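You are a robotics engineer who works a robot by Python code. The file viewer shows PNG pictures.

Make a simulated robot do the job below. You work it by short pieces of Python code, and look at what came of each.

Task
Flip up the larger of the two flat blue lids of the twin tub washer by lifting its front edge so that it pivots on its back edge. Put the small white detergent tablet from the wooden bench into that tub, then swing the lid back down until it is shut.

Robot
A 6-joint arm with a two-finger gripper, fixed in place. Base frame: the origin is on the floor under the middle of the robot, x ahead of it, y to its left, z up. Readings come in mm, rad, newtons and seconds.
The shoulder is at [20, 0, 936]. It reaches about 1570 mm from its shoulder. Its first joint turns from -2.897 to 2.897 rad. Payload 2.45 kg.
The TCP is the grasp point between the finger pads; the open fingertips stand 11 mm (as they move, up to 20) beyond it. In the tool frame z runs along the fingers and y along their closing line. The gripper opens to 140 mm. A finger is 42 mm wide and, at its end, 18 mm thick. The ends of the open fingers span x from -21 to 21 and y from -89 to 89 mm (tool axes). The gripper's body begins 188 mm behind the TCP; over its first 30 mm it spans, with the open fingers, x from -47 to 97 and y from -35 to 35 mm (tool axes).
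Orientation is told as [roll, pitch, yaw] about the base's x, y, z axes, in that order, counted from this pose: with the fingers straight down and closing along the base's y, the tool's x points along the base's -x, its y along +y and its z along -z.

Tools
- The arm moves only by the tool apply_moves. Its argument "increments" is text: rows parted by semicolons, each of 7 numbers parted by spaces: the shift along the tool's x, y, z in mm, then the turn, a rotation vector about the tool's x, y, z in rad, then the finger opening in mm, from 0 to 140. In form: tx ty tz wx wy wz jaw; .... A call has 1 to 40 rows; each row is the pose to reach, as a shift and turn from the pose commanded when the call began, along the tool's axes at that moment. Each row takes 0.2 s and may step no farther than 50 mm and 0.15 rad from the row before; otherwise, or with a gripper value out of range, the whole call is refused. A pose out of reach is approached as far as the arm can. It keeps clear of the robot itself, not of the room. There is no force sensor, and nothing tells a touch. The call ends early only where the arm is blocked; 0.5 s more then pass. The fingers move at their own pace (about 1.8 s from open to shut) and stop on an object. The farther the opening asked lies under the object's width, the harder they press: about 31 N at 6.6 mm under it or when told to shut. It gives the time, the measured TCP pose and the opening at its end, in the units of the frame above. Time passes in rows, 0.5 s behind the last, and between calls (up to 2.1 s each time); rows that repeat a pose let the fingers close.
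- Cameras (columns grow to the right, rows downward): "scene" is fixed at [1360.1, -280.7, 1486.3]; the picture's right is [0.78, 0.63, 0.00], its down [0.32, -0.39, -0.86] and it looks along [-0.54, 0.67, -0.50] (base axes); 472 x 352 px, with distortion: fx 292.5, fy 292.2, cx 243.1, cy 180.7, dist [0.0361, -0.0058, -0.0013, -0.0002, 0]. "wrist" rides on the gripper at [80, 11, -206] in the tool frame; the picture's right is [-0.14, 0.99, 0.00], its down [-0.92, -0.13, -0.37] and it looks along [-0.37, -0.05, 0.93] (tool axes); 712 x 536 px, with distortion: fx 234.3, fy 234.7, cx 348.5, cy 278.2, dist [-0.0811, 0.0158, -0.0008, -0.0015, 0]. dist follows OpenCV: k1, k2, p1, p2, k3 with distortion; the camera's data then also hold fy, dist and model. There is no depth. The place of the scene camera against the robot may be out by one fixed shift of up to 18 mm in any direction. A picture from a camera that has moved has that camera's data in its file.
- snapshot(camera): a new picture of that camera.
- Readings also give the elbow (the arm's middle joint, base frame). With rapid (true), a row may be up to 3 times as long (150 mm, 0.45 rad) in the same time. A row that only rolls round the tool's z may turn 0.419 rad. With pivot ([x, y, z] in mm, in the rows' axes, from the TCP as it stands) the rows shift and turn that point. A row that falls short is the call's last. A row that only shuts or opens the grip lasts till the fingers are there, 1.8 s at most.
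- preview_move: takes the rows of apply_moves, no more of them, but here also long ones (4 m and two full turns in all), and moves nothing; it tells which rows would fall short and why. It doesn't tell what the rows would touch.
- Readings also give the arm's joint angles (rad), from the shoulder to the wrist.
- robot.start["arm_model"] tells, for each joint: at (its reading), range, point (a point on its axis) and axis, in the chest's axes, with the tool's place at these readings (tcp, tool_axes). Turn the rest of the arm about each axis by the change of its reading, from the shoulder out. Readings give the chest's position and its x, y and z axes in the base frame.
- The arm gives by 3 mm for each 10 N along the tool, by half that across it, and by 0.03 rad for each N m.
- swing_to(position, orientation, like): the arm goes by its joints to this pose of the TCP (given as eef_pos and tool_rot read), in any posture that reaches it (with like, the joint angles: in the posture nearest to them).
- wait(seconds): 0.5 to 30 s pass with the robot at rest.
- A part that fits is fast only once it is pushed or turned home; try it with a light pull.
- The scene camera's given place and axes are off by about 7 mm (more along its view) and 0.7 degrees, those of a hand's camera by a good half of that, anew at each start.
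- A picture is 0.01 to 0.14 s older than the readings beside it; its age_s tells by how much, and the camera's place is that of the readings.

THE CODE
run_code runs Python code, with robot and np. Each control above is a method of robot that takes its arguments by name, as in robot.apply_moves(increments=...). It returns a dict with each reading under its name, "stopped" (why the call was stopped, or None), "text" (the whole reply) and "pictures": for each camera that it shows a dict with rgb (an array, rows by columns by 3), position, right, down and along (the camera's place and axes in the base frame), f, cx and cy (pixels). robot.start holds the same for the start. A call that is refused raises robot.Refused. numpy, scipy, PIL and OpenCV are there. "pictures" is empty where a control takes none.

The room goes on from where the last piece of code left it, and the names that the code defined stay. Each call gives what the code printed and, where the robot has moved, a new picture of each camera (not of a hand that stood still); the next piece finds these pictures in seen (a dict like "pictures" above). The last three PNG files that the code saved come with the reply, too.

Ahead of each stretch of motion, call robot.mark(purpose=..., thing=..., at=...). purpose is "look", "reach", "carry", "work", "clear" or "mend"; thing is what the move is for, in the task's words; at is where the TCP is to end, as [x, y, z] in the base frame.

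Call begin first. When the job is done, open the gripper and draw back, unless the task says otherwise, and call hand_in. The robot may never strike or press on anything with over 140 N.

Request:
begin()

```text
The code runs in /workdir/runs/start0.
time: 0.0
eef_pos: [642.6, 241.0, 1315.3]
tool_rot: [0.0, 0.001, 0.0]
finger_gap: 140.2
joint angles: [-0.368, 0.096, 0.0, 1.548, 0.0, 1.499, 0.368]
elbow: [126.7, 39.7, 1626.8]
chest position: [-0.7, -0.1, 935.6]
chest axes: [[1.0, 0.0, -0.0001], [0.0, 1.0, 0.0], [0.0001, 0.0, 1.0]]
at 0 s; pictures: scene, wrist
```

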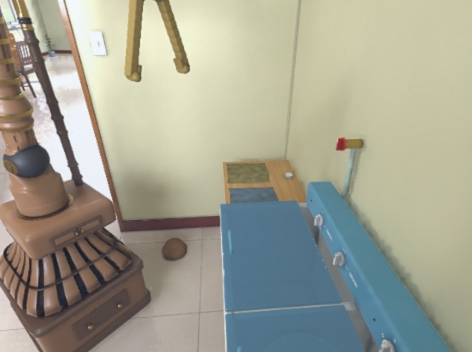

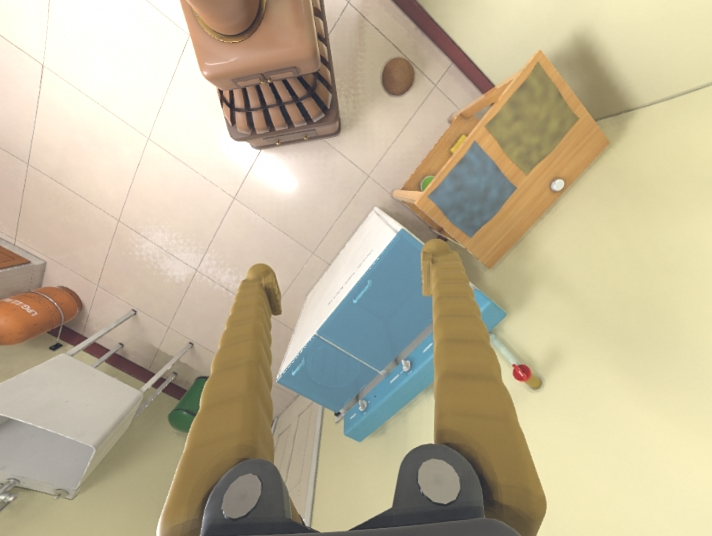

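```python
from PIL import Image
import cv2, json
s=robot.start
print(s.keys())
for k,v in s.items():
    if k not in('pictures',): print(k, v)
for c,p in s['pictures'].items():
    print(c,{k:v for k,v in p.items() if k!='rgb'})
sc=s['pictures']['scene']['rgb']; wr=s['pictures']['wrist']['rgb']
Image.fromarray(sc).resize((472*3,352*3),Image.LANCZOS).save('sc.png')
Image.fromarray(wr).resize((712*2,536*2),Image.LANCZOS).save('wr.png')
```

```text
dict_keys(['stopped', 'text', 'time', 'eef_pos', 'tool_rot', 'finger_gap', 'joint angles', 'elbow', 'chest position', 'chest axes', 'pictures', 'arm_model'])
stopped None
text time: 0.0
eef_pos: [642.6, 241.0, 1315.3]
tool_rot: [0.0, 0.001, 0.0]
finger_gap: 140.2
joint angles: [-0.368, 0.096, 0.0, 1.548, 0.0, 1.499, 0.368]
elbow: [126.7, 39.7, 1626.8]
chest position: [-0.7, -0.1, 935.6]
chest axes: [[1.0, 0.0, -0.0001], [0.0, 1.0, 0.0], [0.0001, 0.0, 1.0]]
time 0.0
eef_pos [642.6, 241.0, 1315.3]
tool_rot [0.0, 0.001, 0.0]
finger_gap 140.2
joint angles [-0.368, 0.096, 0.0, 1.548, 0.0, 1.499, 0.368]
elbow [126.7, 39.7, 1626.8]
chest position [-0.7, -0.1, 935.6]
chest axes [[1.0, 0.0, -0.0001], [0.0, 1.0, 0.0], [0.0001, 0.0, 1.0]]
arm_model {'at': [-0.36879, 0.09564, 0.0, 1.54741, 0.0, 1.49854, 0.36879], 'range': [[-2.86234, 2.86234], [-1.46608, 2.05949], [0.0, 0.0], [0.03491, 2.56563], [-2.86234, 2.86234], [-2.00713, 2.00713], [-3.00197, 3.00197]], 'point': [[20.0, 0.0, -216.9], [19.9, 0.0, 0.3], [38.6, 7.2, 209.3], [126.9, 41.3, 692.5], [293.9, 105.8, 727.7], [641.8, 240.3, 700.8], [641.9, 240.3, 630.8]], 'axis': [[0.0001, 0.0, -1.0], [-0.3605, 0.9328, 0.0], [0.0, 0.0, 0.0], [-0.3605, 0.9328, 0.0], [0.9303, 0.3596, -0.0721], [-0.3605, 0.9328, 0.0], [0.0001, 0.0, -1.0]], 'slides': [False, False, False, False, False, False, False],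 'tcp': [641.9, 240.3, 380.8], 'tool_axes': [[-1.0, -0.0001, -0.0001], [-0.0001, 1.0, 0.0], [0.0001, 0.0, -1.0]]}
scene {'position': array([1360.1, -280.7, 1486.3]), 'right': array([0.7787, 0.6275, 0.    ]), 'down': array([ 0.3154, -0.3914, -0.8645]), 'along': array([-0.5424,  0.6731, -0.5027]), 'f': 292.5, 'cx': 243.1, 'cy': 180.7, 'fy': 292.2, 'dist': array([ 0.0361, -0.0058, -0.0013, -0.0002,  0.    ]), 'model': 'radial', 'age_s': 0.024}
wrist {'position': array([ 561.3,  250.8, 1521.8]), 'right': array([ 0.139 ,  0.9903, -0.001 ]), 'down': array([ 0.9204, -0.1289,  0.3692]), 'along': array([ 0.3655, -0.0522, -0.9293]), 'f': 234.3, 'cx': 348.5, 'cy': 278.2, 'fy': 234.7, 'dist': array([-0.0811,  0.0158, -0.0008, -0.0015,  0.    ]), 'model': 'radial', 'age_s': 0.047}
at 0 s; pictures: sc.png, wr.png
```

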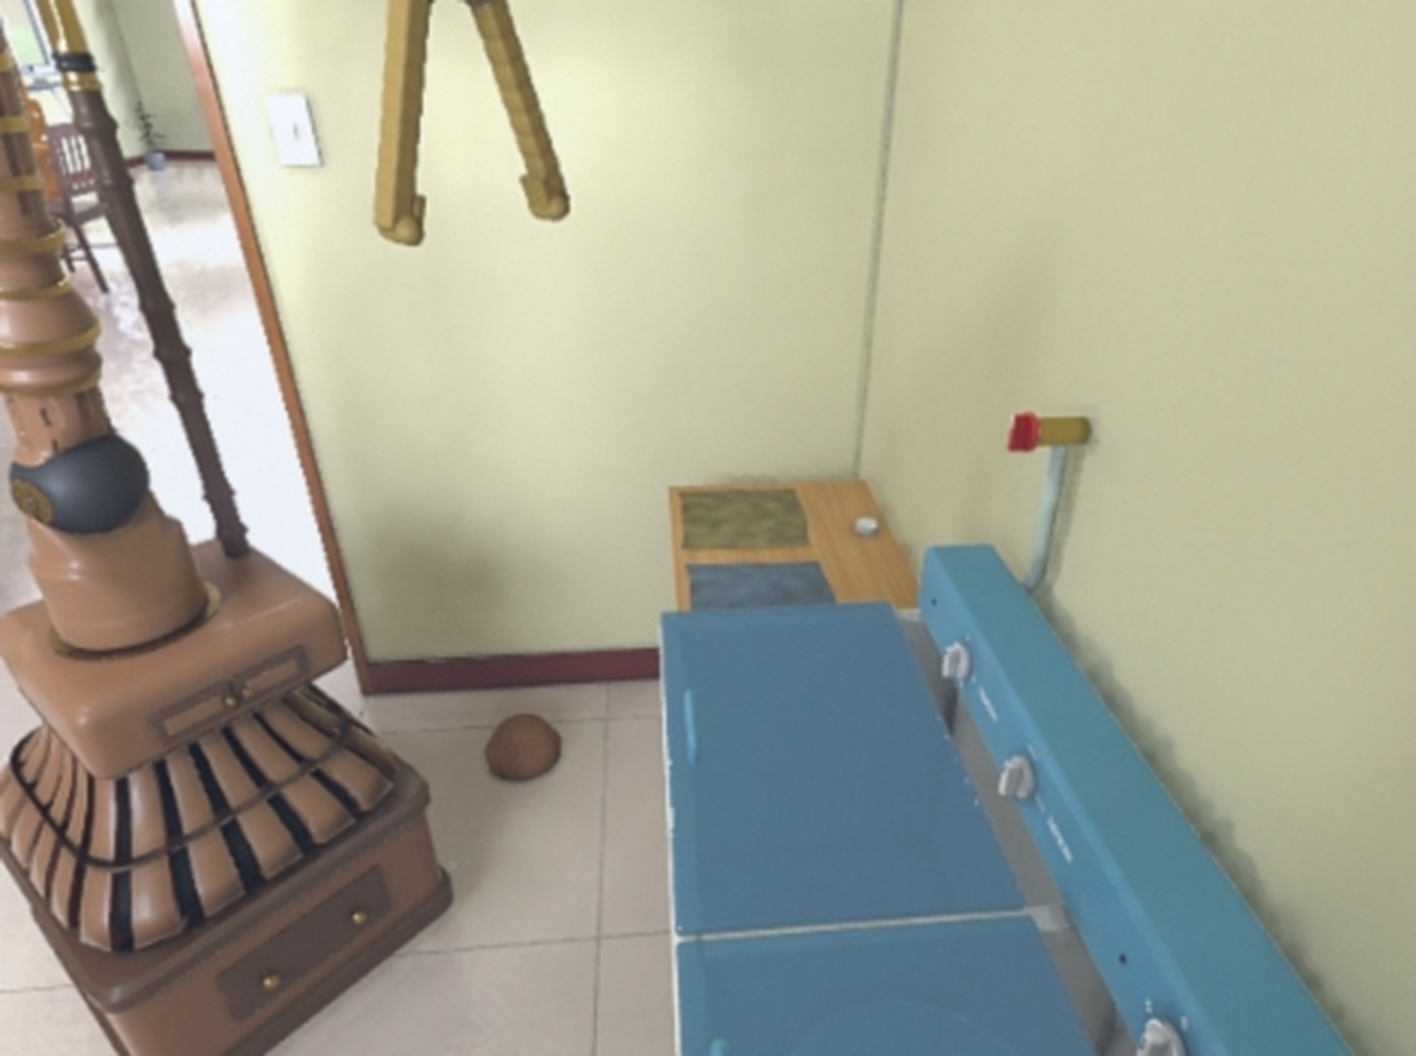

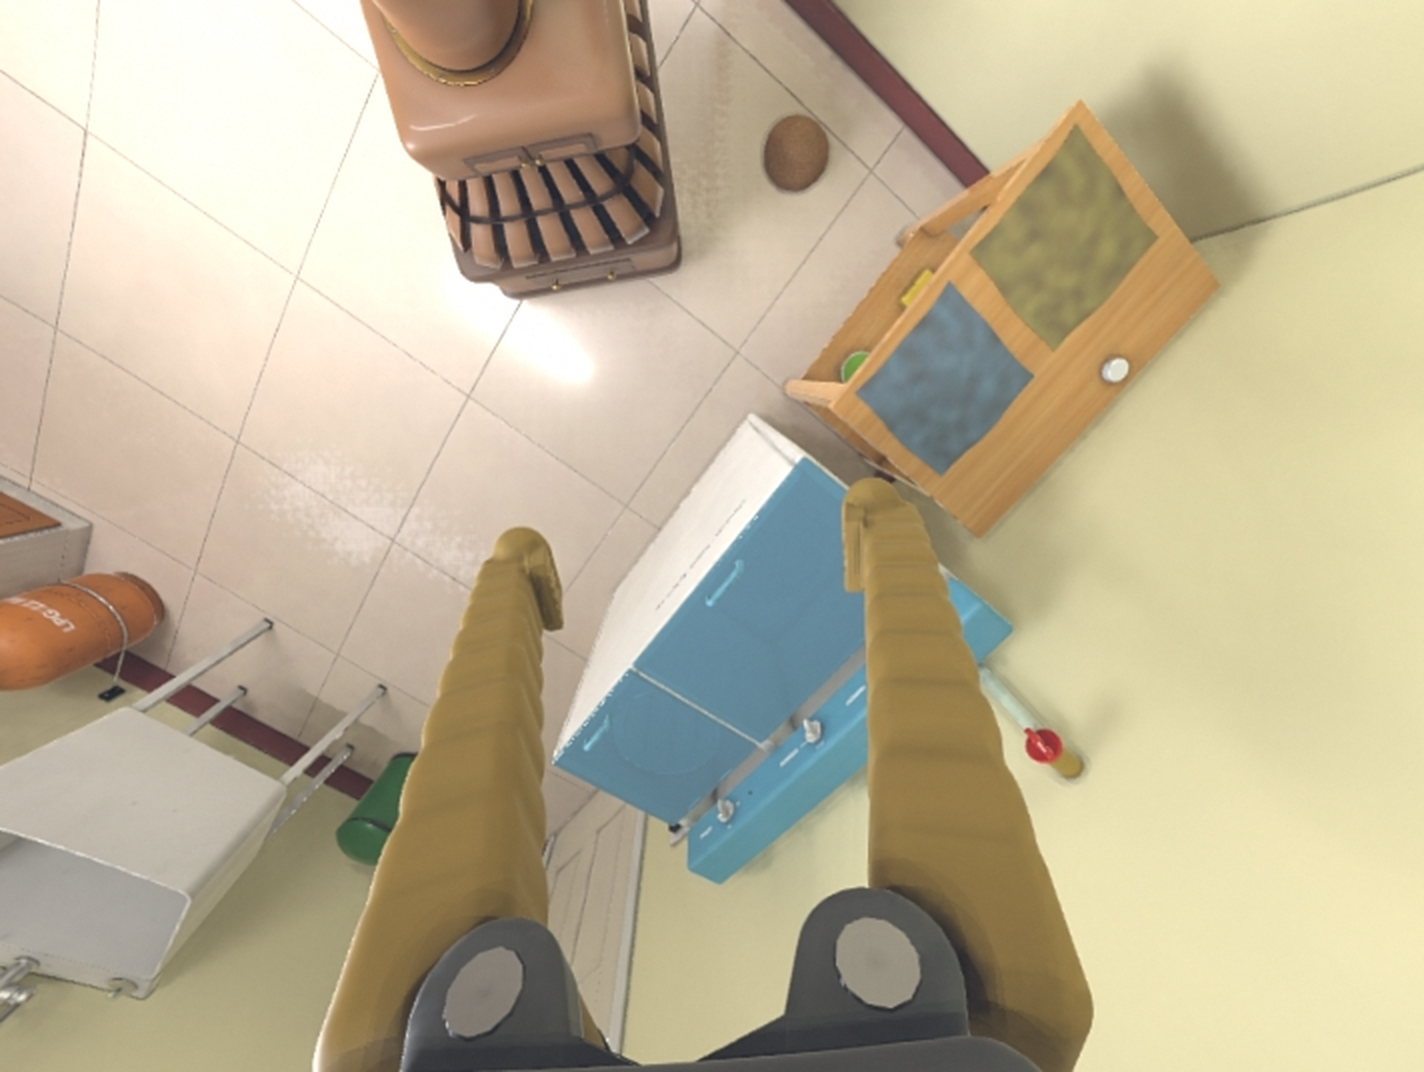

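```python
from scipy.spatial.transform import Rotation as Rot
np.set_printoptions(precision=3,suppress=True)
def K(p): return np.array([[p['f'],0,p['cx']],[0,p['fy'],p['cy']],[0,0,1.]])
def Rc(p): return np.array([p['right'],p['down'],p['along']]).T
def ray(p,uv):
    x=cv2.undistortPointsIter(np.array([[uv]],float),K(p),np.array(p['dist']),None,None,(3,50,1e-9))[0,0]
    d=Rc(p)@np.array([x[0],x[1],1]); return np.array(p['position'],float),d/np.linalg.norm(d)
def proj(p,X):
    X=np.atleast_2d(np.array(X,float)); Y=(X-p['position'])@Rc(p)
    return cv2.projectPoints(Y,np.zeros(3),np.zeros(3),K(p),np.array(p['dist']))[0][:,0]
def tri(*obs):
    A=np.zeros((3,3));b=np.zeros(3);rs=[]
    for p,uv in obs:
        o,d=ray(p,uv);M=np.eye(3)-np.outer(d,d);A+=M;b+=M@o;rs.append((o,M))
    X=np.linalg.solve(A,b);return X,[round(float(np.linalg.norm(M@(X-o))),1) for o,M in rs]
def onz(p,uv,z):
    o,d=ray(p,uv);return o+d*(z-o[2])/d[2]
from PIL import ImageDraw
def crop(p,x0,y0,x1,y1,k,name,pts=None,step=10,gain=1.0):
    rgb=p['rgb'] if isinstance(p,dict) else p
    im=Image.fromarray(np.clip(rgb[y0:y1,x0:x1]*gain,0,255).astype(np.uint8)).resize(((x1-x0)*k,(y1-y0)*k),Image.BICUBIC)
    d=ImageDraw.Draw(im)
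    for x in range((x0//step+1)*step,x1,step):
        d.line([((x-x0+.5)*k,0),((x-x0+.5)*k,8)],fill=(255,0,0));d.text(((x-x0+.5)*k+2,8),str(x),fill=(255,0,0))
    for y in range((y0//step+1)*step,y1,step):
        d.line([(0,(y-y0+.5)*k),(8,(y-y0+.5)*k)],fill=(255,0,0));d.text((10,(y-y0+.5)*k-4),str(y),fill=(255,0,0))
    if pts is not None:
        for u,v in pts:
            a,b=(u-x0+.5)*k,(v-y0+.5)*k
            d.ellipse([a-3,b-3,a+3,b+3],outline=(255,0,255))
    im.save(name)
S0=s['pictures']['scene'];W0=s['pictures']['wrist']
crop(S0,205,150,385,352,6,'a.png')
crop(W0,265,195,455,445,5,'b.png')
crop(W0,330,250,400,320,14,'c.png')
```

```text
at 0 s; pictures: a.png, b.png, c.png
```

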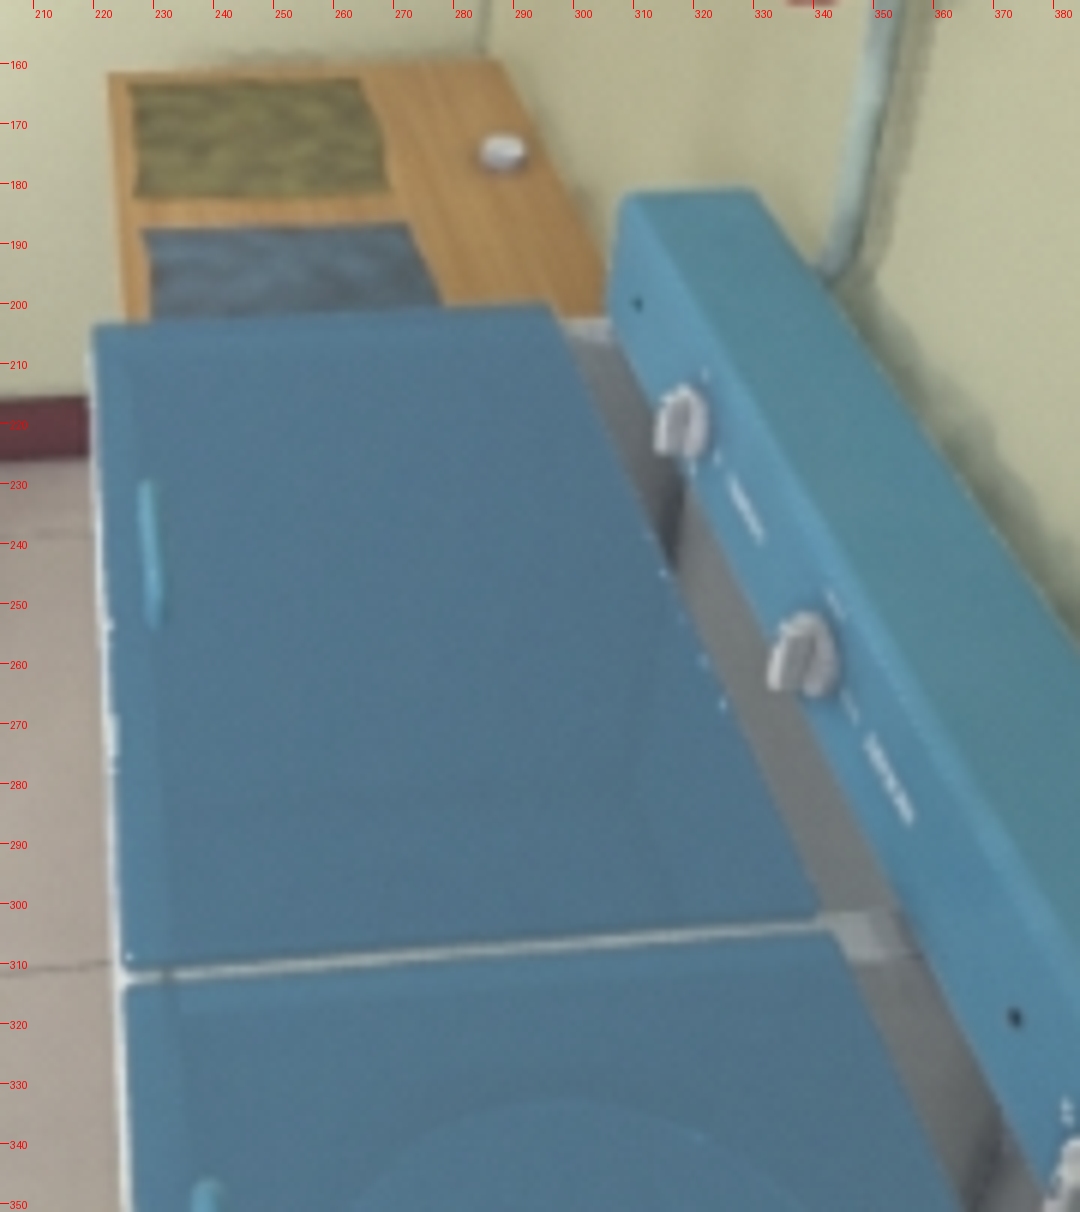

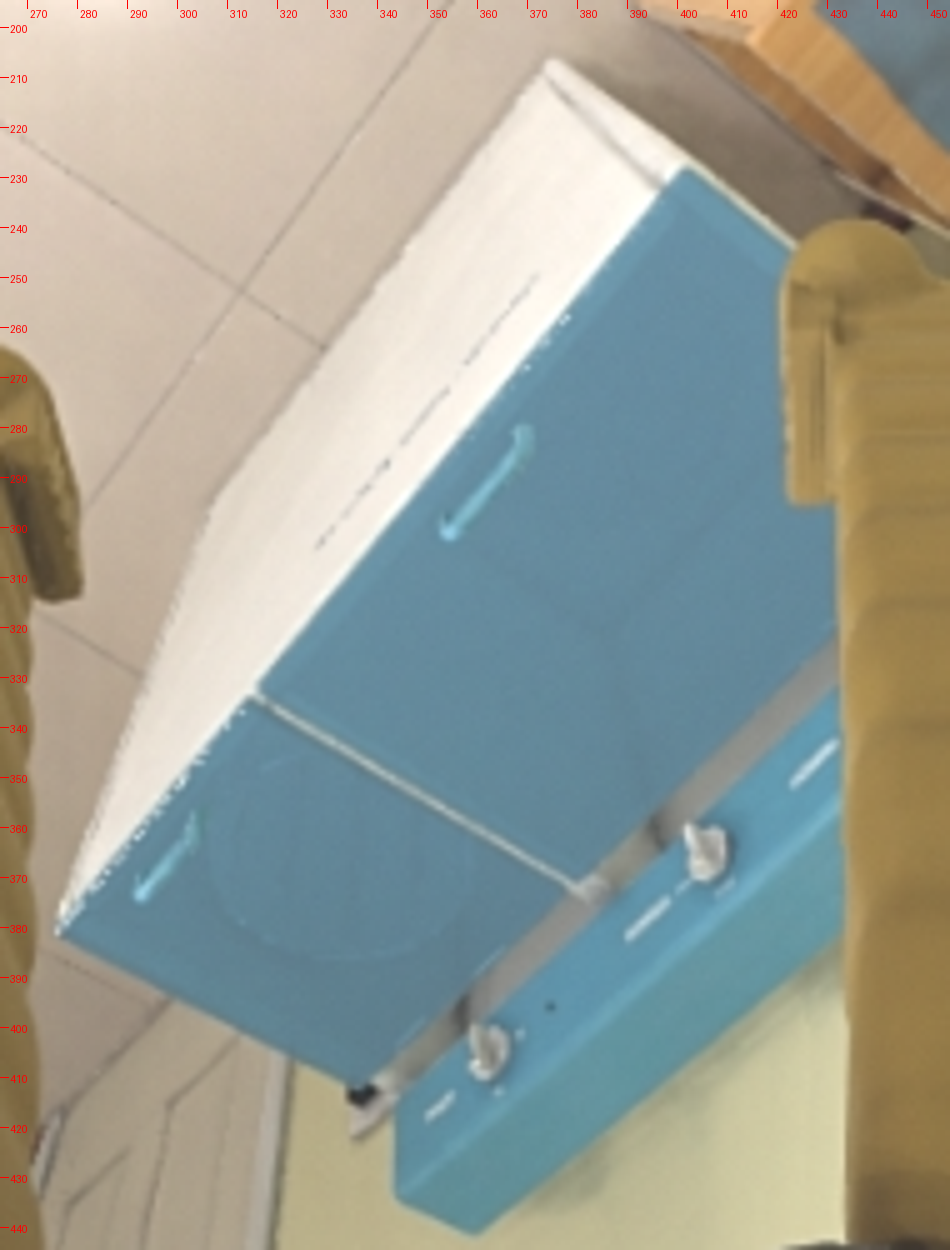

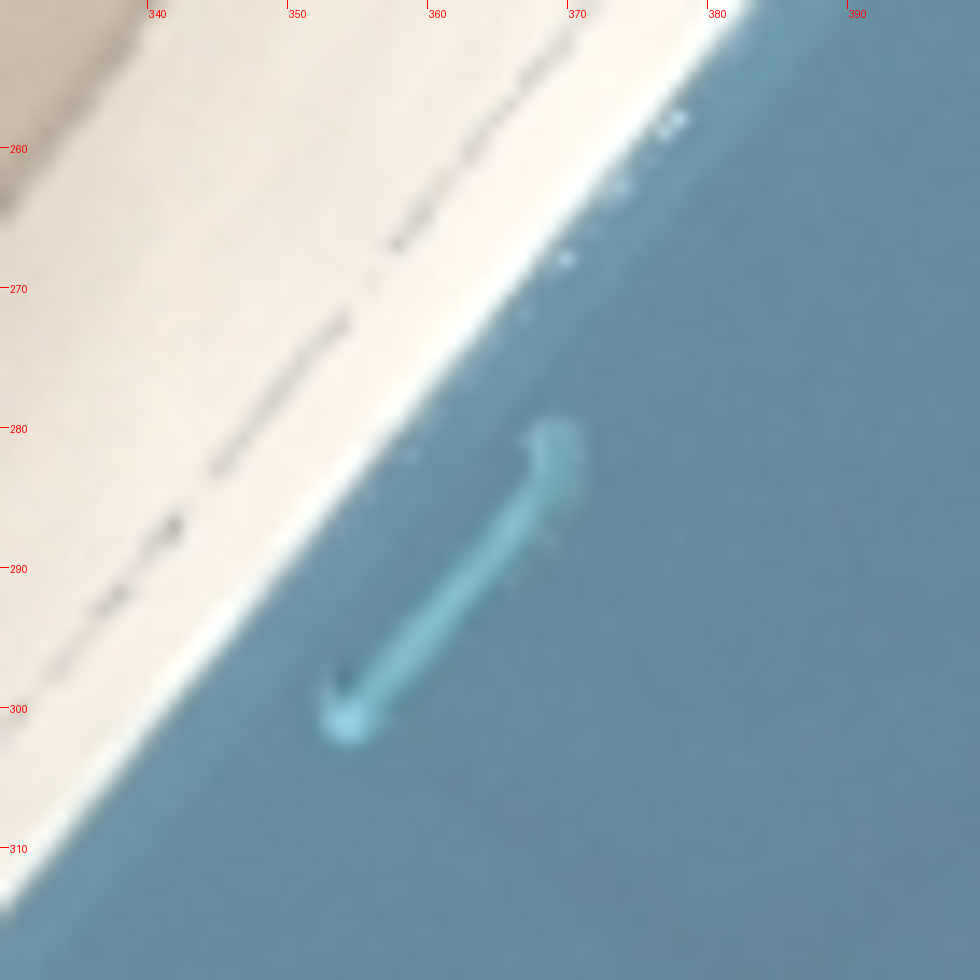

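```python
P={
'lidFL':((220,203.7),(402,227.5)),
'lidFR':((225,311),(316,332.5)),
'lidBR':((341,302),(380.5,372)),
'hL':((229,231),(369.5,283)),
'hR':((230,251.5),(354.5,301)),
'knob2':((338,258),(406,365)),
'dot':((373.7,319),(374.6,395.8)),
'tab':((288.3,174.2),(557.5,185)),
'benchFL':((222.3,161.5),(540.5,50)),
'benchBL':((287.5,159.5),(609.5,143)),
'conBL':((329.5,181),(506.5,315)),
'tapred':((340.5,144),(521.5,373)),
'h2L':((239,348),(303.5,361)),
}
for k,(a,b) in P.items(): print(k,*tri((S0,a),(W0,b)))
crop(W0,530,160,585,210,16,'a.png')
crop(S0,275,162,302,188,30,'b.png')
crop(S0,212,220,250,262,24,'c.png')
```

```text
lidFL [697.601 392.694 834.274] [3.5, 3.5]
lidFR [1024.137   66.406  823.031] [2.4, 2.4]
lidBR [1241.556  279.24   820.942] [1.8, 1.8]
hL [849.573 276.485 854.113] [1.3, 1.3]
hR [908.243 219.043 842.837] [2.3, 2.3]
knob2 [1182.84   373.942  865.507] [1.6, 1.6]
dot [1324.312  246.878  860.84 ] [0.8, 0.8]
tab [647.716 998.949 683.066] [8.6, 8.6]
benchFL [249.83  883.087 685.957] [8.0, 8.0]
benchBL [ 528.71  1187.107  666.336] [9.2, 9.2]
conBL [1000.337  697.204  906.669] [5.0, 5.0]
tapred [1043.51   622.907 1098.643] [4.1, 4.1]
h2L [1121.805    4.303  850.733] [2.3, 2.3]
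at 0 s; pictures: a.png, b.png, c.png
```

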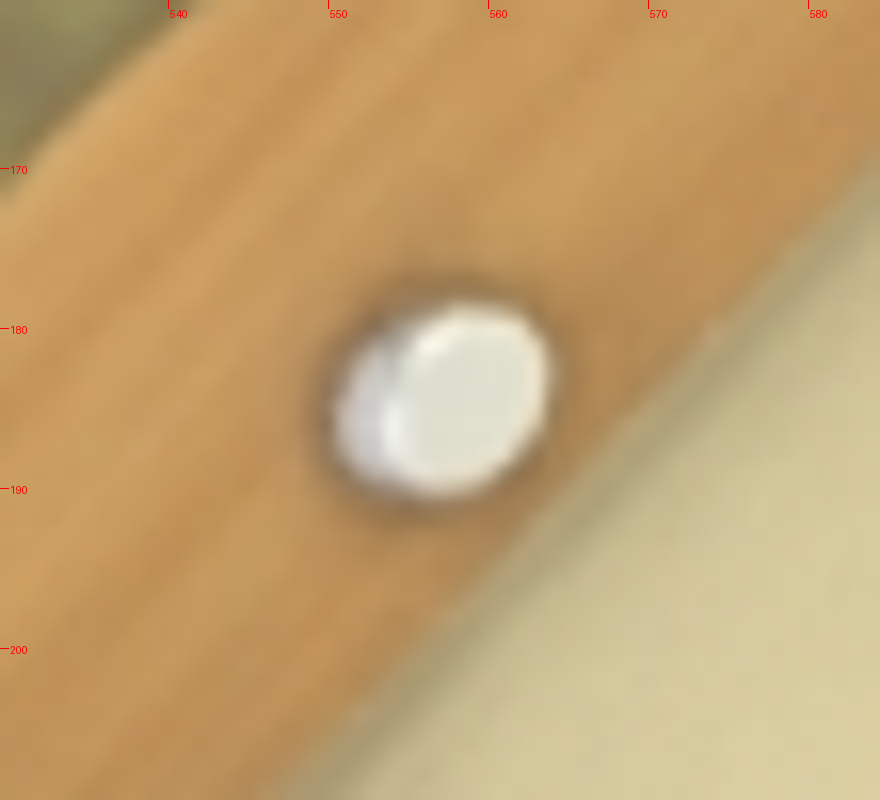

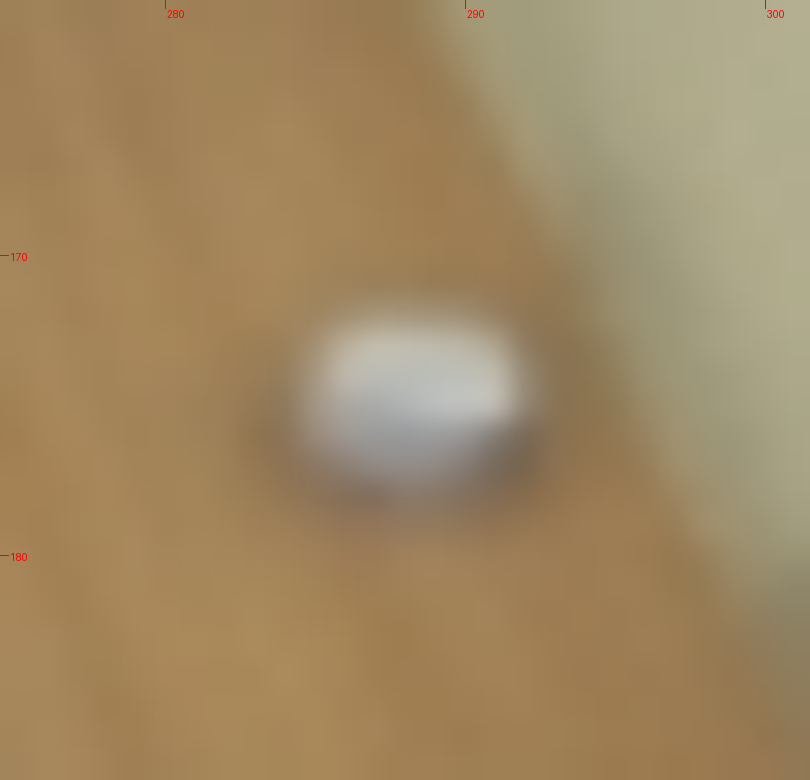

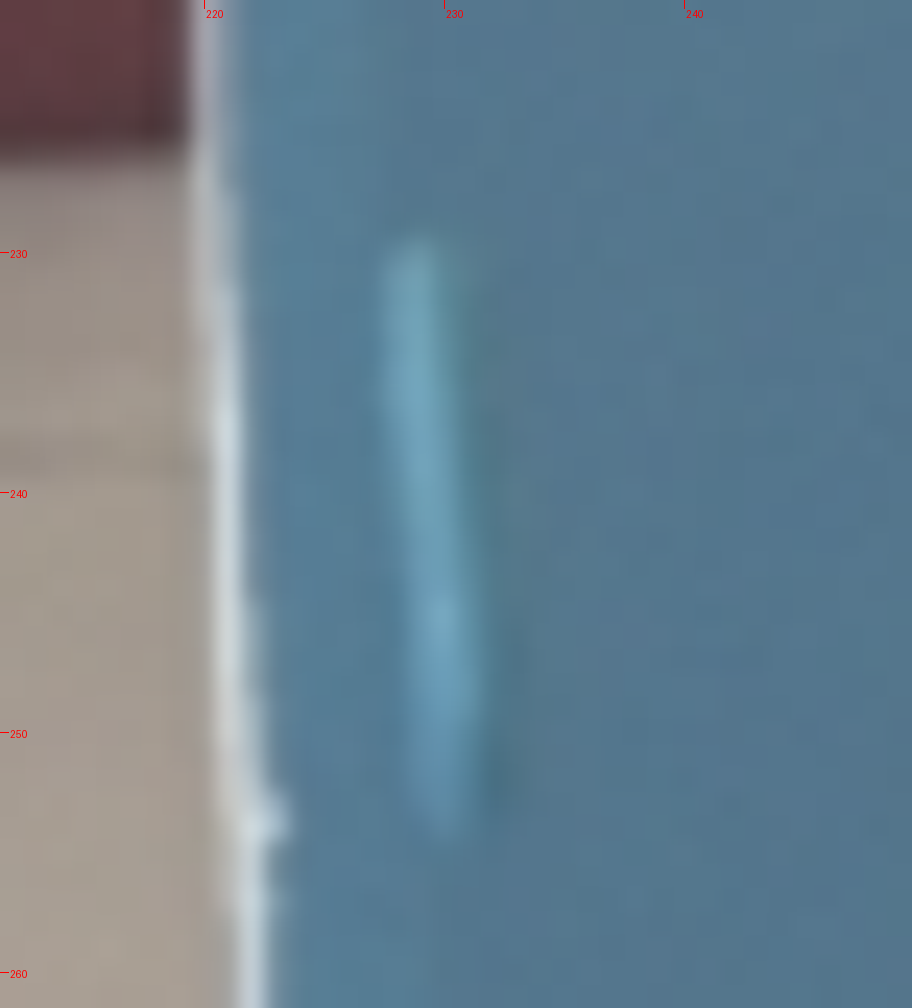

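```python
from scipy.optimize import least_squares
am=s['arm_model']; CH=np.array([0,0,935.6])
J=[0,1,3,4,5,6]
q0=np.array(am['at'])[J]; rng=np.array(am['range'])[J]
PT=np.array(am['point'])[J]+CH; AX=np.array(am['axis'])[J]; AX/=np.linalg.norm(AX,axis=1)[:,None]
T0=np.array(am['tcp'])+CH; R0=np.diag([-1.,1,-1])
def fk(q,full=False):
    R=np.eye(3);t=np.zeros(3);pts=[]
    for i in range(6):
        pts.append(R@PT[i]+t)
        Ri=Rot.from_rotvec(AX[i]*(q[i]-q0[i])).as_matrix()
        t=t+R@(PT[i]-Ri@PT[i]);R=R@Ri
    return (R@T0+t,R@R0,pts) if full else (R@T0+t,R@R0)
def ik(p,R,qi):
    f=lambda q:np.r_[(fk(q)[0]-p),300*Rot.from_matrix(fk(q)[1]@R.T).as_rotvec()]
    r=least_squares(f,np.clip(qi,rng[:,0]+1e-4,rng[:,1]-1e-4),bounds=(rng[:,0],rng[:,1]));return r.x,np.linalg.norm(r.fun)
U=np.array([1,-1,0])/2**.5;V=np.array([1,1,0])/2**.5;Z=np.array([0,0,1.])
def w(u,v,z): return U*u+V*v+Z*z
def uvz(X): return np.array([X@U,X@V,X[2]])
def Rtool(tilt,cam=1):
    # tilt: degrees the hand's back leans to the washer's front; cam=1: camera on the upper/back side
    t=np.radians(tilt);z=V*np.sin(t)-Z*np.cos(t);x=cam*(V*np.cos(t)+Z*np.sin(t));return np.array([x,np.cross(z,x),z]).T
def lidpt(th,r,h,u=446,hv=1075,hz=825):
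    t=np.radians(th);return w(u,hv-r*np.cos(t)+h*np.sin(t),hz+r*np.sin(t)+h*np.cos(t))
for cam in(1,-1):
  for qi in ([0,1,2,2.3,1.7,0],[0,1,2,-2.3,1.7,0],[0,1,2,0.8,-1.7,0],[0,1,2,-0.8,-1.7,0]):
    q=np.array(qi,float);print('cam',cam,qi)
    for th in (0,15,30,45,60,75,85,90,95,98):
        q,e=ik(lidpt(th,280,30),Rtool(105-th,cam),q)
        if th in(0,45,75,90,95,98):print('  ',th,q,round(e,1))
crop(S0,115,0,205,95,10,'a.png')
crop(W0,225,225,480,340,5,'b.png')
for k in('tapbase',):print(uvz(tri((S0,(362,143.5)),(W0,(536,383.5)))[0]))
```

```text
cam 1 [0, 1, 2, 2.3, 1.7, 0]
   0 [-0.044  0.92   2.211  2.402  1.825  0.007] 0.0
   45 [-0.167  0.408  1.948  1.853  0.55   0.901] 0.0
   75 [-0.319  0.574  1.298  0.313  0.818  2.513] 0.0
   90 [-0.381  0.823  0.768  0.106  1.311  2.722] 0.0
   95 [-0.398  0.978  0.443  0.066  1.559  2.759] 0.0
   98 [-0.408  1.112  0.156  0.046  1.737  2.776] 9.5
cam 1 [0, 1, 2, -2.3, 1.7, 0]
   0 [-0.436  0.955  2.307 -2.862  2.007  0.217] 187.2
   45 [-0.167  0.409  1.948 -1.289 -0.55  -2.24 ] 0.0
   75 [-0.319  0.574  1.297 -2.829 -0.819 -0.629] 0.0
   90 [-0.334  0.803  0.83  -2.862 -1.261 -0.52 ] 46.5
   95 [-0.34   0.949  0.529 -2.862 -1.5   -0.458] 61.3
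   98 [-0.347  1.174  0.035 -2.862 -1.802 -0.368] 66.5
cam 1 [0, 1, 2, 0.8, -1.7, 0]
   0 [-0.04   0.9    2.197 -0.743 -1.78  -3.002] 36.2
   45 [-0.167  0.409  1.948 -1.289 -0.55  -2.24 ] 0.0
   75 [-0.319  0.574  1.297 -2.829 -0.819 -0.629] 0.0
   90 [-0.334  0.803  0.83  -2.862 -1.261 -0.52 ] 46.5
   95 [-0.34   0.949  0.529 -2.862 -1.5   -0.458] 61.3
   98 [-0.347  1.174  0.035 -2.862 -1.802 -0.368] 66.5
cam 1 [0, 1, 2, -0.8, -1.7, 0]
   0 [-0.04   0.9    2.197 -0.743 -1.78  -3.002] 36.2
   45 [-0.167  0.409  1.948 -1.289 -0.55  -2.24 ] 0.0
   75 [-0.319  0.574  1.297 -2.829 -0.819 -0.629] 0.0
   90 [-0.334  0.803  0.83  -2.862 -1.261 -0.52 ] 46.5
   95 [-0.34   0.949  0.529 -2.862 -1.5   -0.458] 61.3
   98 [-0.347  1.174  0.035 -2.862 -1.802 -0.368] 66.5
cam -1 [0, 1, 2, 2.3, 1.7, 0]
   0 [-0.04   0.9    2.197  2.398  1.78  -3.002] 36.1
   45 [-0.167  0.408  1.948  1.853  0.55  -2.24 ] 0.0
   75 [-0.319  0.574  1.298  0.313  0.818 -0.629] 0.0
   90 [-0.381  0.823  0.768  0.106  1.311 -0.42 ] 0.0
   95 [-0.398  0.978  0.443  0.066  1.559 -0.382] 0.0
   98 [-0.408  1.112  0.156  0.046  1.737 -0.366] 9.4
cam -1 [0, 1, 2, -2.3, 1.7, 0]
   0 [-0.436  0.955  2.307 -2.862  2.007 -2.925] 187.2
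   45 [-0.423  0.368  2.046 -2.862  0.37  -3.002] 221.4
   75 [-0.365  0.607  1.197 -2.862 -0.913 -3.002] 214.6
   90 [-0.364  1.15   0.035 -2.862 -1.83  -3.002] 166.0
   95 [-0.372  1.161  0.035 -2.862 -1.829 -3.002] 161.2
   98 [-0.376  1.168  0.035 -2.862 -1.829 -3.002] 161.3
cam -1 [0, 1, 2, 0.8, -1.7, 0]
   0 [-0.044  0.92   2.211 -0.74  -1.825  0.007] 0.0
   45 [-0.167  0.409  1.948 -1.289 -0.55   0.901] 0.0
   75 [-0.319  0.574  1.297 -2.829 -0.819  2.513] 0.0
   90 [-0.334  0.803  0.83  -2.862 -1.261  2.621] 46.5
   95 [-0.34   0.948  0.529 -2.862 -1.499  2.684] 61.2
   98 [-0.347  1.174  0.035 -2.862 -1.801  2.774] 66.5
cam -1 [0, 1, 2, -0.8, -1.7, 0]
   0 [-0.044  0.92   2.211 -0.74  -1.825  0.007] 0.0
   45 [-0.167  0.409  1.948 -1.289 -0.55   0.901] 0.0
   75 [-0.319  0.574  1.297 -2.829 -0.819  2.513] 0.0
   90 [-0.334  0.803  0.83  -2.862 -1.261  2.621] 46.5
   95 [-0.34   0.948  0.529 -2.862 -1.499  2.684] 61.2
   98 [-0.347  1.174  0.035 -2.862 -1.801  2.774] 66.5
[ 296.857 1252.185 1095.177]
at 0 s; pictures: a.png, b.png
```

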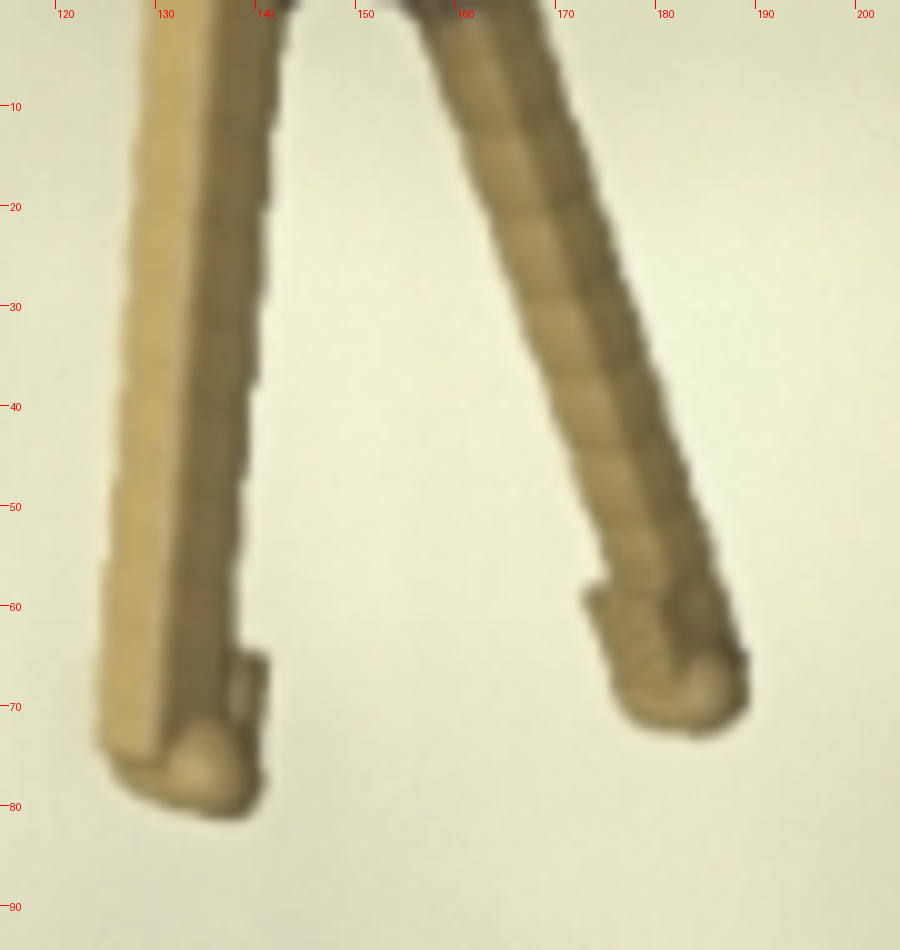

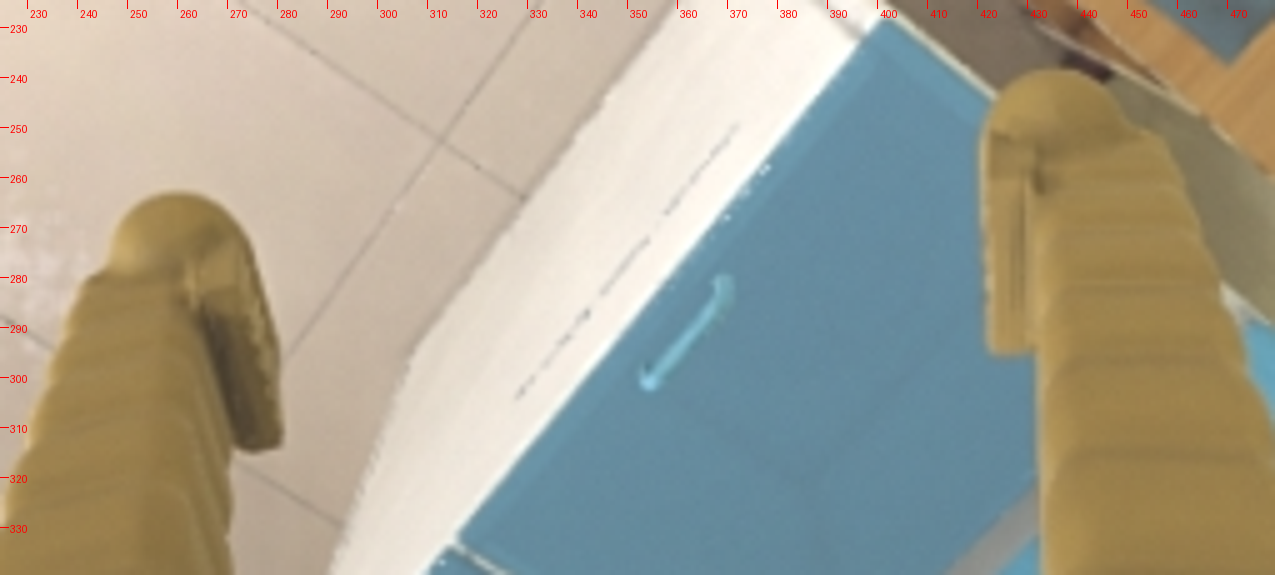

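```python
def Rread(r): return Rot.from_euler('xyz',r['tool_rot']).as_matrix()@R0
p0=np.array(s['eef_pos']);Rs=Rread(s)
pts=[(x,y,z) for x in(-21,21) for y in(-89,-70,70,89) for z in(11,)]+[(0,70,0),(0,-70,0)]
X=[p0+Rs@np.array(a) for a in pts]
print(np.c_[pts,proj(W0,X),proj(S0,X)])
crop(W0,225,225,480,340,5,'b.png',proj(W0,X))
crop(S0,115,0,205,95,10,'a.png',proj(S0,X))
def tool(X,p=p0,R=Rs): return R.T@(X-p)
for nm,a,b in [('R pad back corner',(173,58.5),(422,295)),('L pad back corner',(141,65),(281,313.5)),('R ball',(185,69),(435,252)),('L ball',(135,77),(260.5,276))]:
    Xx,e=tri((S0,a),(W0,b));print(nm,tool(Xx),e)
```

```text
[[-21.    -89.     11.    269.33  303.428 138.024  90.84 ]
 [-21.    -70.     11.    286.729 301.285 144.349  89.532]
 [-21.     70.     11.    421.215 284.163 185.043  81.019]
 [-21.     89.     11.    439.636 281.74  189.88   79.997]
 [ 21.    -89.     11.    258.247 265.953 128.646  88.351]
 [ 21.    -70.     11.    276.683 263.36  134.955  87.123]
 [ 21.     70.     11.    420.059 243.94  175.67   79.108]
 [ 21.     89.     11.    439.716 241.381 180.524  78.141]
 [  0.     70.      0.    424.016 268.421 179.88   76.172]
 [  0.    -70.      0.    278.851 287.349 138.812  84.017]]
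R pad back corner [ -0.379  52.733 -50.384] [0.8, 0.8]
L pad back corner [ -4.233 -56.463 -45.655] [0.1, 0.1]
R ball [ 10.363  87.078 -11.262] [11.8, 11.8]
L ball [ 16.958 -72.596 -16.558] [5.0, 5.0]
at 0 s; pictures: b.png, a.png
```

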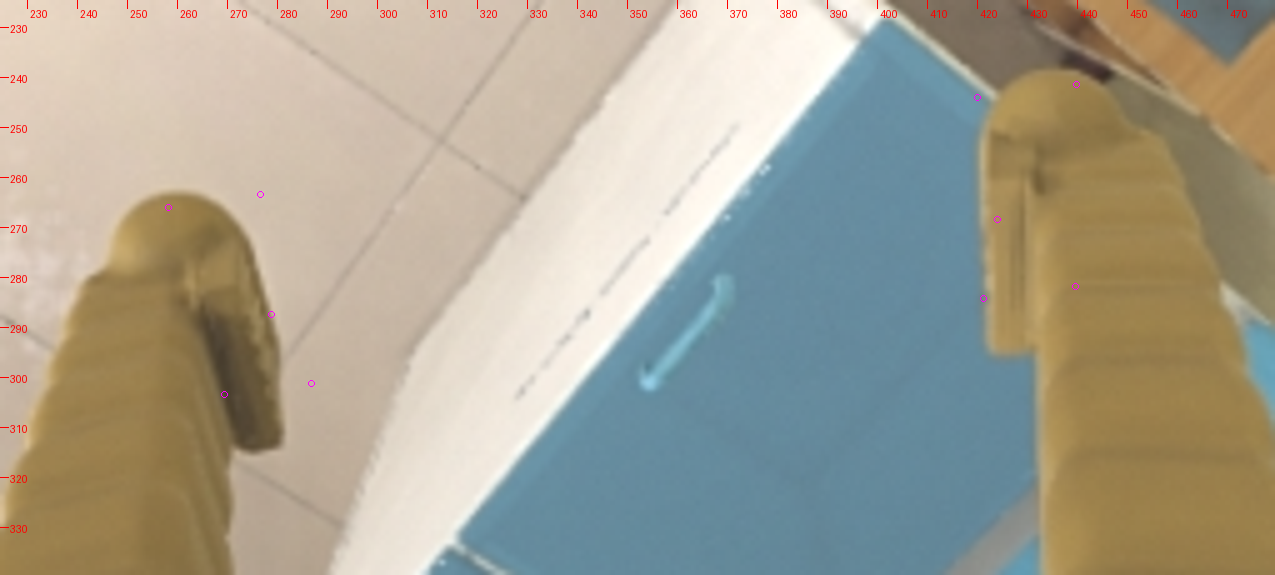

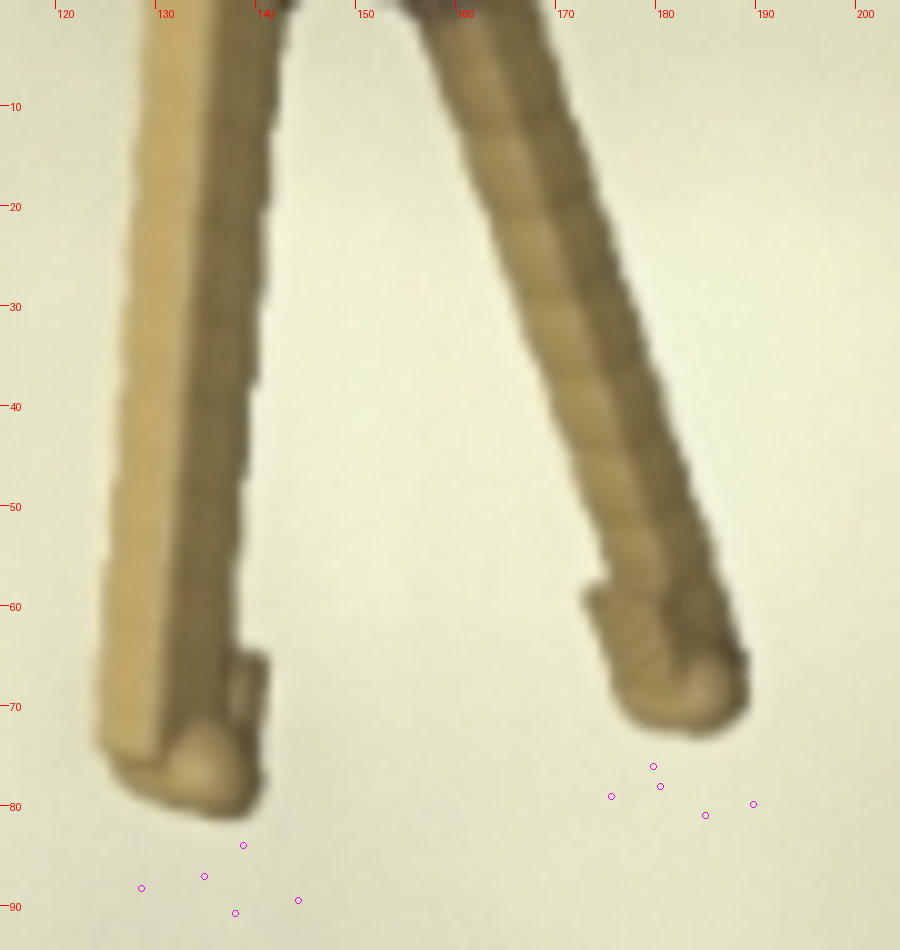

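```python
from scipy.spatial.transform import Slerp
cp=np.array([642.0,240.6,1316.0]);cR=R0.copy();cj=140.
qc=q0.copy()
def interp(pa,Ra,pb,Rb,t):
    return pa+(pb-pa)*t, Rot.from_rotvec(Rot.from_matrix(Rb@Ra.T).as_rotvec()*t).as_matrix()@Ra
pre=w(446,690,865);Rpre=Rtool(100)
q=q0.copy()
print(Rot.from_matrix(Rpre@cR.T).magnitude())
for t in np.linspace(0,1,11):
    p,R=interp(cp,cR,pre,Rpre,t);q,e=ik(p,R,q)
    cam=p+R@np.array([80,11,-206]);print(round(t,1),uvz(p).round(),q,round(e,1),uvz(cam).round(),uvz(R[:,2]))
qe=q.copy()
for t in np.linspace(0,1,11):
    p,R=fk(q0+(qe-q0)*t);cam=p+R@np.array([80,11,-206]);print(round(t,1),uvz(p).round(),uvz(cam).round(),uvz(R[:,2]))
```

```text
2.6445227955839945
0.0 [ 284.  624. 1316.] [-0.369  0.096  1.548  0.     1.498  0.369] 0.0 [ 219.  575. 1522.] [ 0.  0. -1.]
0.1 [ 300.  631. 1271.] [-0.254  0.117  1.616  0.211  1.424  0.384] 0.0 [ 268.  573. 1482.] [-0.184  0.095 -0.978]
0.2 [ 316.  637. 1226.] [-0.147  0.145  1.701  0.425  1.352  0.37 ] 0.0 [ 314.  566. 1435.] [-0.343  0.214 -0.915]
0.3 [ 332.  644. 1181.] [-0.052  0.182  1.798  0.647  1.291  0.329] 0.0 [ 357.  554. 1381.] [-0.465  0.349 -0.814]
0.4 [ 349.  650. 1136.] [0.029 0.231 1.902 0.876 1.25  0.261] 0.0 [ 394.  539. 1321.] [-0.542  0.491 -0.682]
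0.5 [ 365.  657. 1090.] [0.093 0.296 2.006 1.114 1.237 0.172] 0.0 [ 425.  523. 1256.] [-0.568  0.63  -0.529]
0.6 [ 381.  664. 1045.] [0.139 0.378 2.107 1.354 1.262 0.074] 0.0 [ 447.  507. 1187.] [-0.542  0.757 -0.365]
0.7 [ 397.  670. 1000.] [ 0.165  0.478  2.199  1.591  1.332 -0.02 ] 0.0 [ 461.  493. 1116.] [-0.465  0.862 -0.203]
0.8 [414. 677. 955.] [ 0.166  0.594  2.277  1.816  1.45  -0.088] 0.0 [ 467.  482. 1045.] [-0.343  0.938 -0.052]
0.9 [430. 683. 910.] [ 0.142  0.722  2.335  2.033  1.61  -0.11 ] 0.0 [465. 475. 975.] [-0.184  0.98   0.077]
1.0 [446. 690. 865.] [ 0.089  0.85   2.369  2.255  1.795 -0.061] 0.0 [457. 473. 908.] [0.    0.985 0.174]
0.0 [ 284.  624. 1316.] [ 220.  575. 1522.] [ 0.  0. -1.]
0.1 [ 243.  632. 1232.] [ 237.  599. 1451.] [-0.28  -0.062 -0.958]
0.2 [ 204.  641. 1171.] [ 258.  616. 1384.] [-0.54  -0.075 -0.838]
0.3 [ 175.  654. 1130.] [ 282.  625. 1321.] [-0.753 -0.027 -0.658]
0.4 [ 161.  673. 1102.] [ 309.  628. 1260.] [-0.893  0.083 -0.443]
0.5 [ 167.  696. 1081.] [ 339.  623. 1200.] [-0.944  0.243 -0.221]
0.6 [ 195.  720. 1058.] [ 369.  610. 1140.] [-0.9    0.436 -0.023]
0.7 [ 243.  738. 1027.] [ 398.  589. 1080.] [-0.764  0.633  0.127]
0.8 [306. 742. 985.] [ 424.  559. 1020.] [-0.551  0.807  0.213]
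0.9 [376. 728. 931.] [444. 520. 962.] [-0.287  0.931  0.227]
1.0 [446. 690. 865.] [457. 473. 908.] [0.    0.985 0.174]
at 0 s; pictures: none, as the robot has not moved
```

```python
def rows_of(path):
    out=[]
    for p,R,j in path:
        d=cR.T@(p-cp);r=Rot.from_matrix(cR.T@R).as_rotvec()
        out.append(' '.join('%.4f'%x for x in(*d,*r))+' %.1f'%j)
    return ';'.join(out)
def ease(n,a=0.25):
    t=(np.arange(n)+.5)/n;v=np.minimum(1,np.minimum(t,1-t)/a);return np.cumsum(v)/v.sum()
def curve(f,vmm=35,vrad=0.12,a=0.25,nmin=2):
    # f(t)->(p,R,jaw); eased samples within step limits
    for n in range(nmin,200):
        ps=[f(0)]+[f(t) for t in ease(n,a)]
        if all(np.linalg.norm(b[0]-a_[0])<=vmm and Rot.from_matrix(b[1]@a_[1].T).magnitude()<=vrad for a_,b in zip(ps,ps[1:])):return ps[1:]
def line(p,R,j=None,**k):
    a,A,j0=cp.copy(),cR.copy(),cj;j=cj if j is None else j
    return curve(lambda t:(*interp(a,A,p,R,t),j0+(j-j0)*t),**k)
log=[]
def go(path,quiet=False):
    global cp,cR,cj,last
    r=robot.apply_moves(increments=rows_of(path));last=r
    cp,cR,cj=np.array(path[-1][0],float),path[-1][1].copy(),path[-1][2]
    e=np.array(r['eef_pos'])-cp;er=Rot.from_matrix(cR.T@Rread(r)).as_rotvec()
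    log.append((cp.copy(),cR.copy(),r))
    print('t',r['time'],'stopped',r['stopped'],'uvz',uvz(np.array(r['eef_pos'])).round(1),'err tool',(cR.T@e).round(1),'rot',er,'gap',r['finger_gap'],'q',r['joint angles'])
    if r['stopped']:print(r['text'])
    return r
_,R1=interp(cp,cR,pre,Rpre,0.68);p1=w(415,725,965)
path=line(p1,R1);print(len(path))
print(robot.preview_move(increments=rows_of(path))['text'])
robot.mark(purpose='reach',thing='handle at the front edge of the larger blue lid',at=[float(x) for x in w(446,796,835)])
r=go(path)
```

```text
20
every row is in reach
t 4.5 stopped None uvz [415.5 724.4 965.3] err tool [ 0.   0.1 -0.8] rot [-0.001 -0.003  0.003] gap 140.2 q [0.115, 0.557, 0.0, 2.101, 1.592, 1.29, -0.021]
at 4 s; pictures: scene, wrist
```

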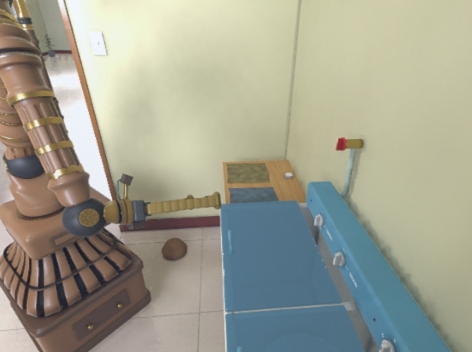

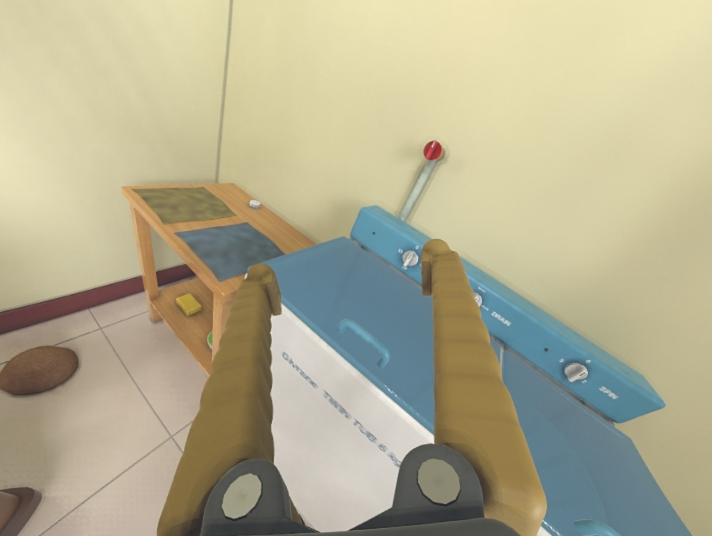

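```python
W1=seen['wrist'];S1=seen['scene']
crop(W1,325,305,405,380,13,'a.png')
crop(W1,240,195,440,330,6,'b.png')
crop(W1,460,280,680,440,5,'c.png')
```

```text
at 4 s; pictures: a.png, b.png, c.png
```

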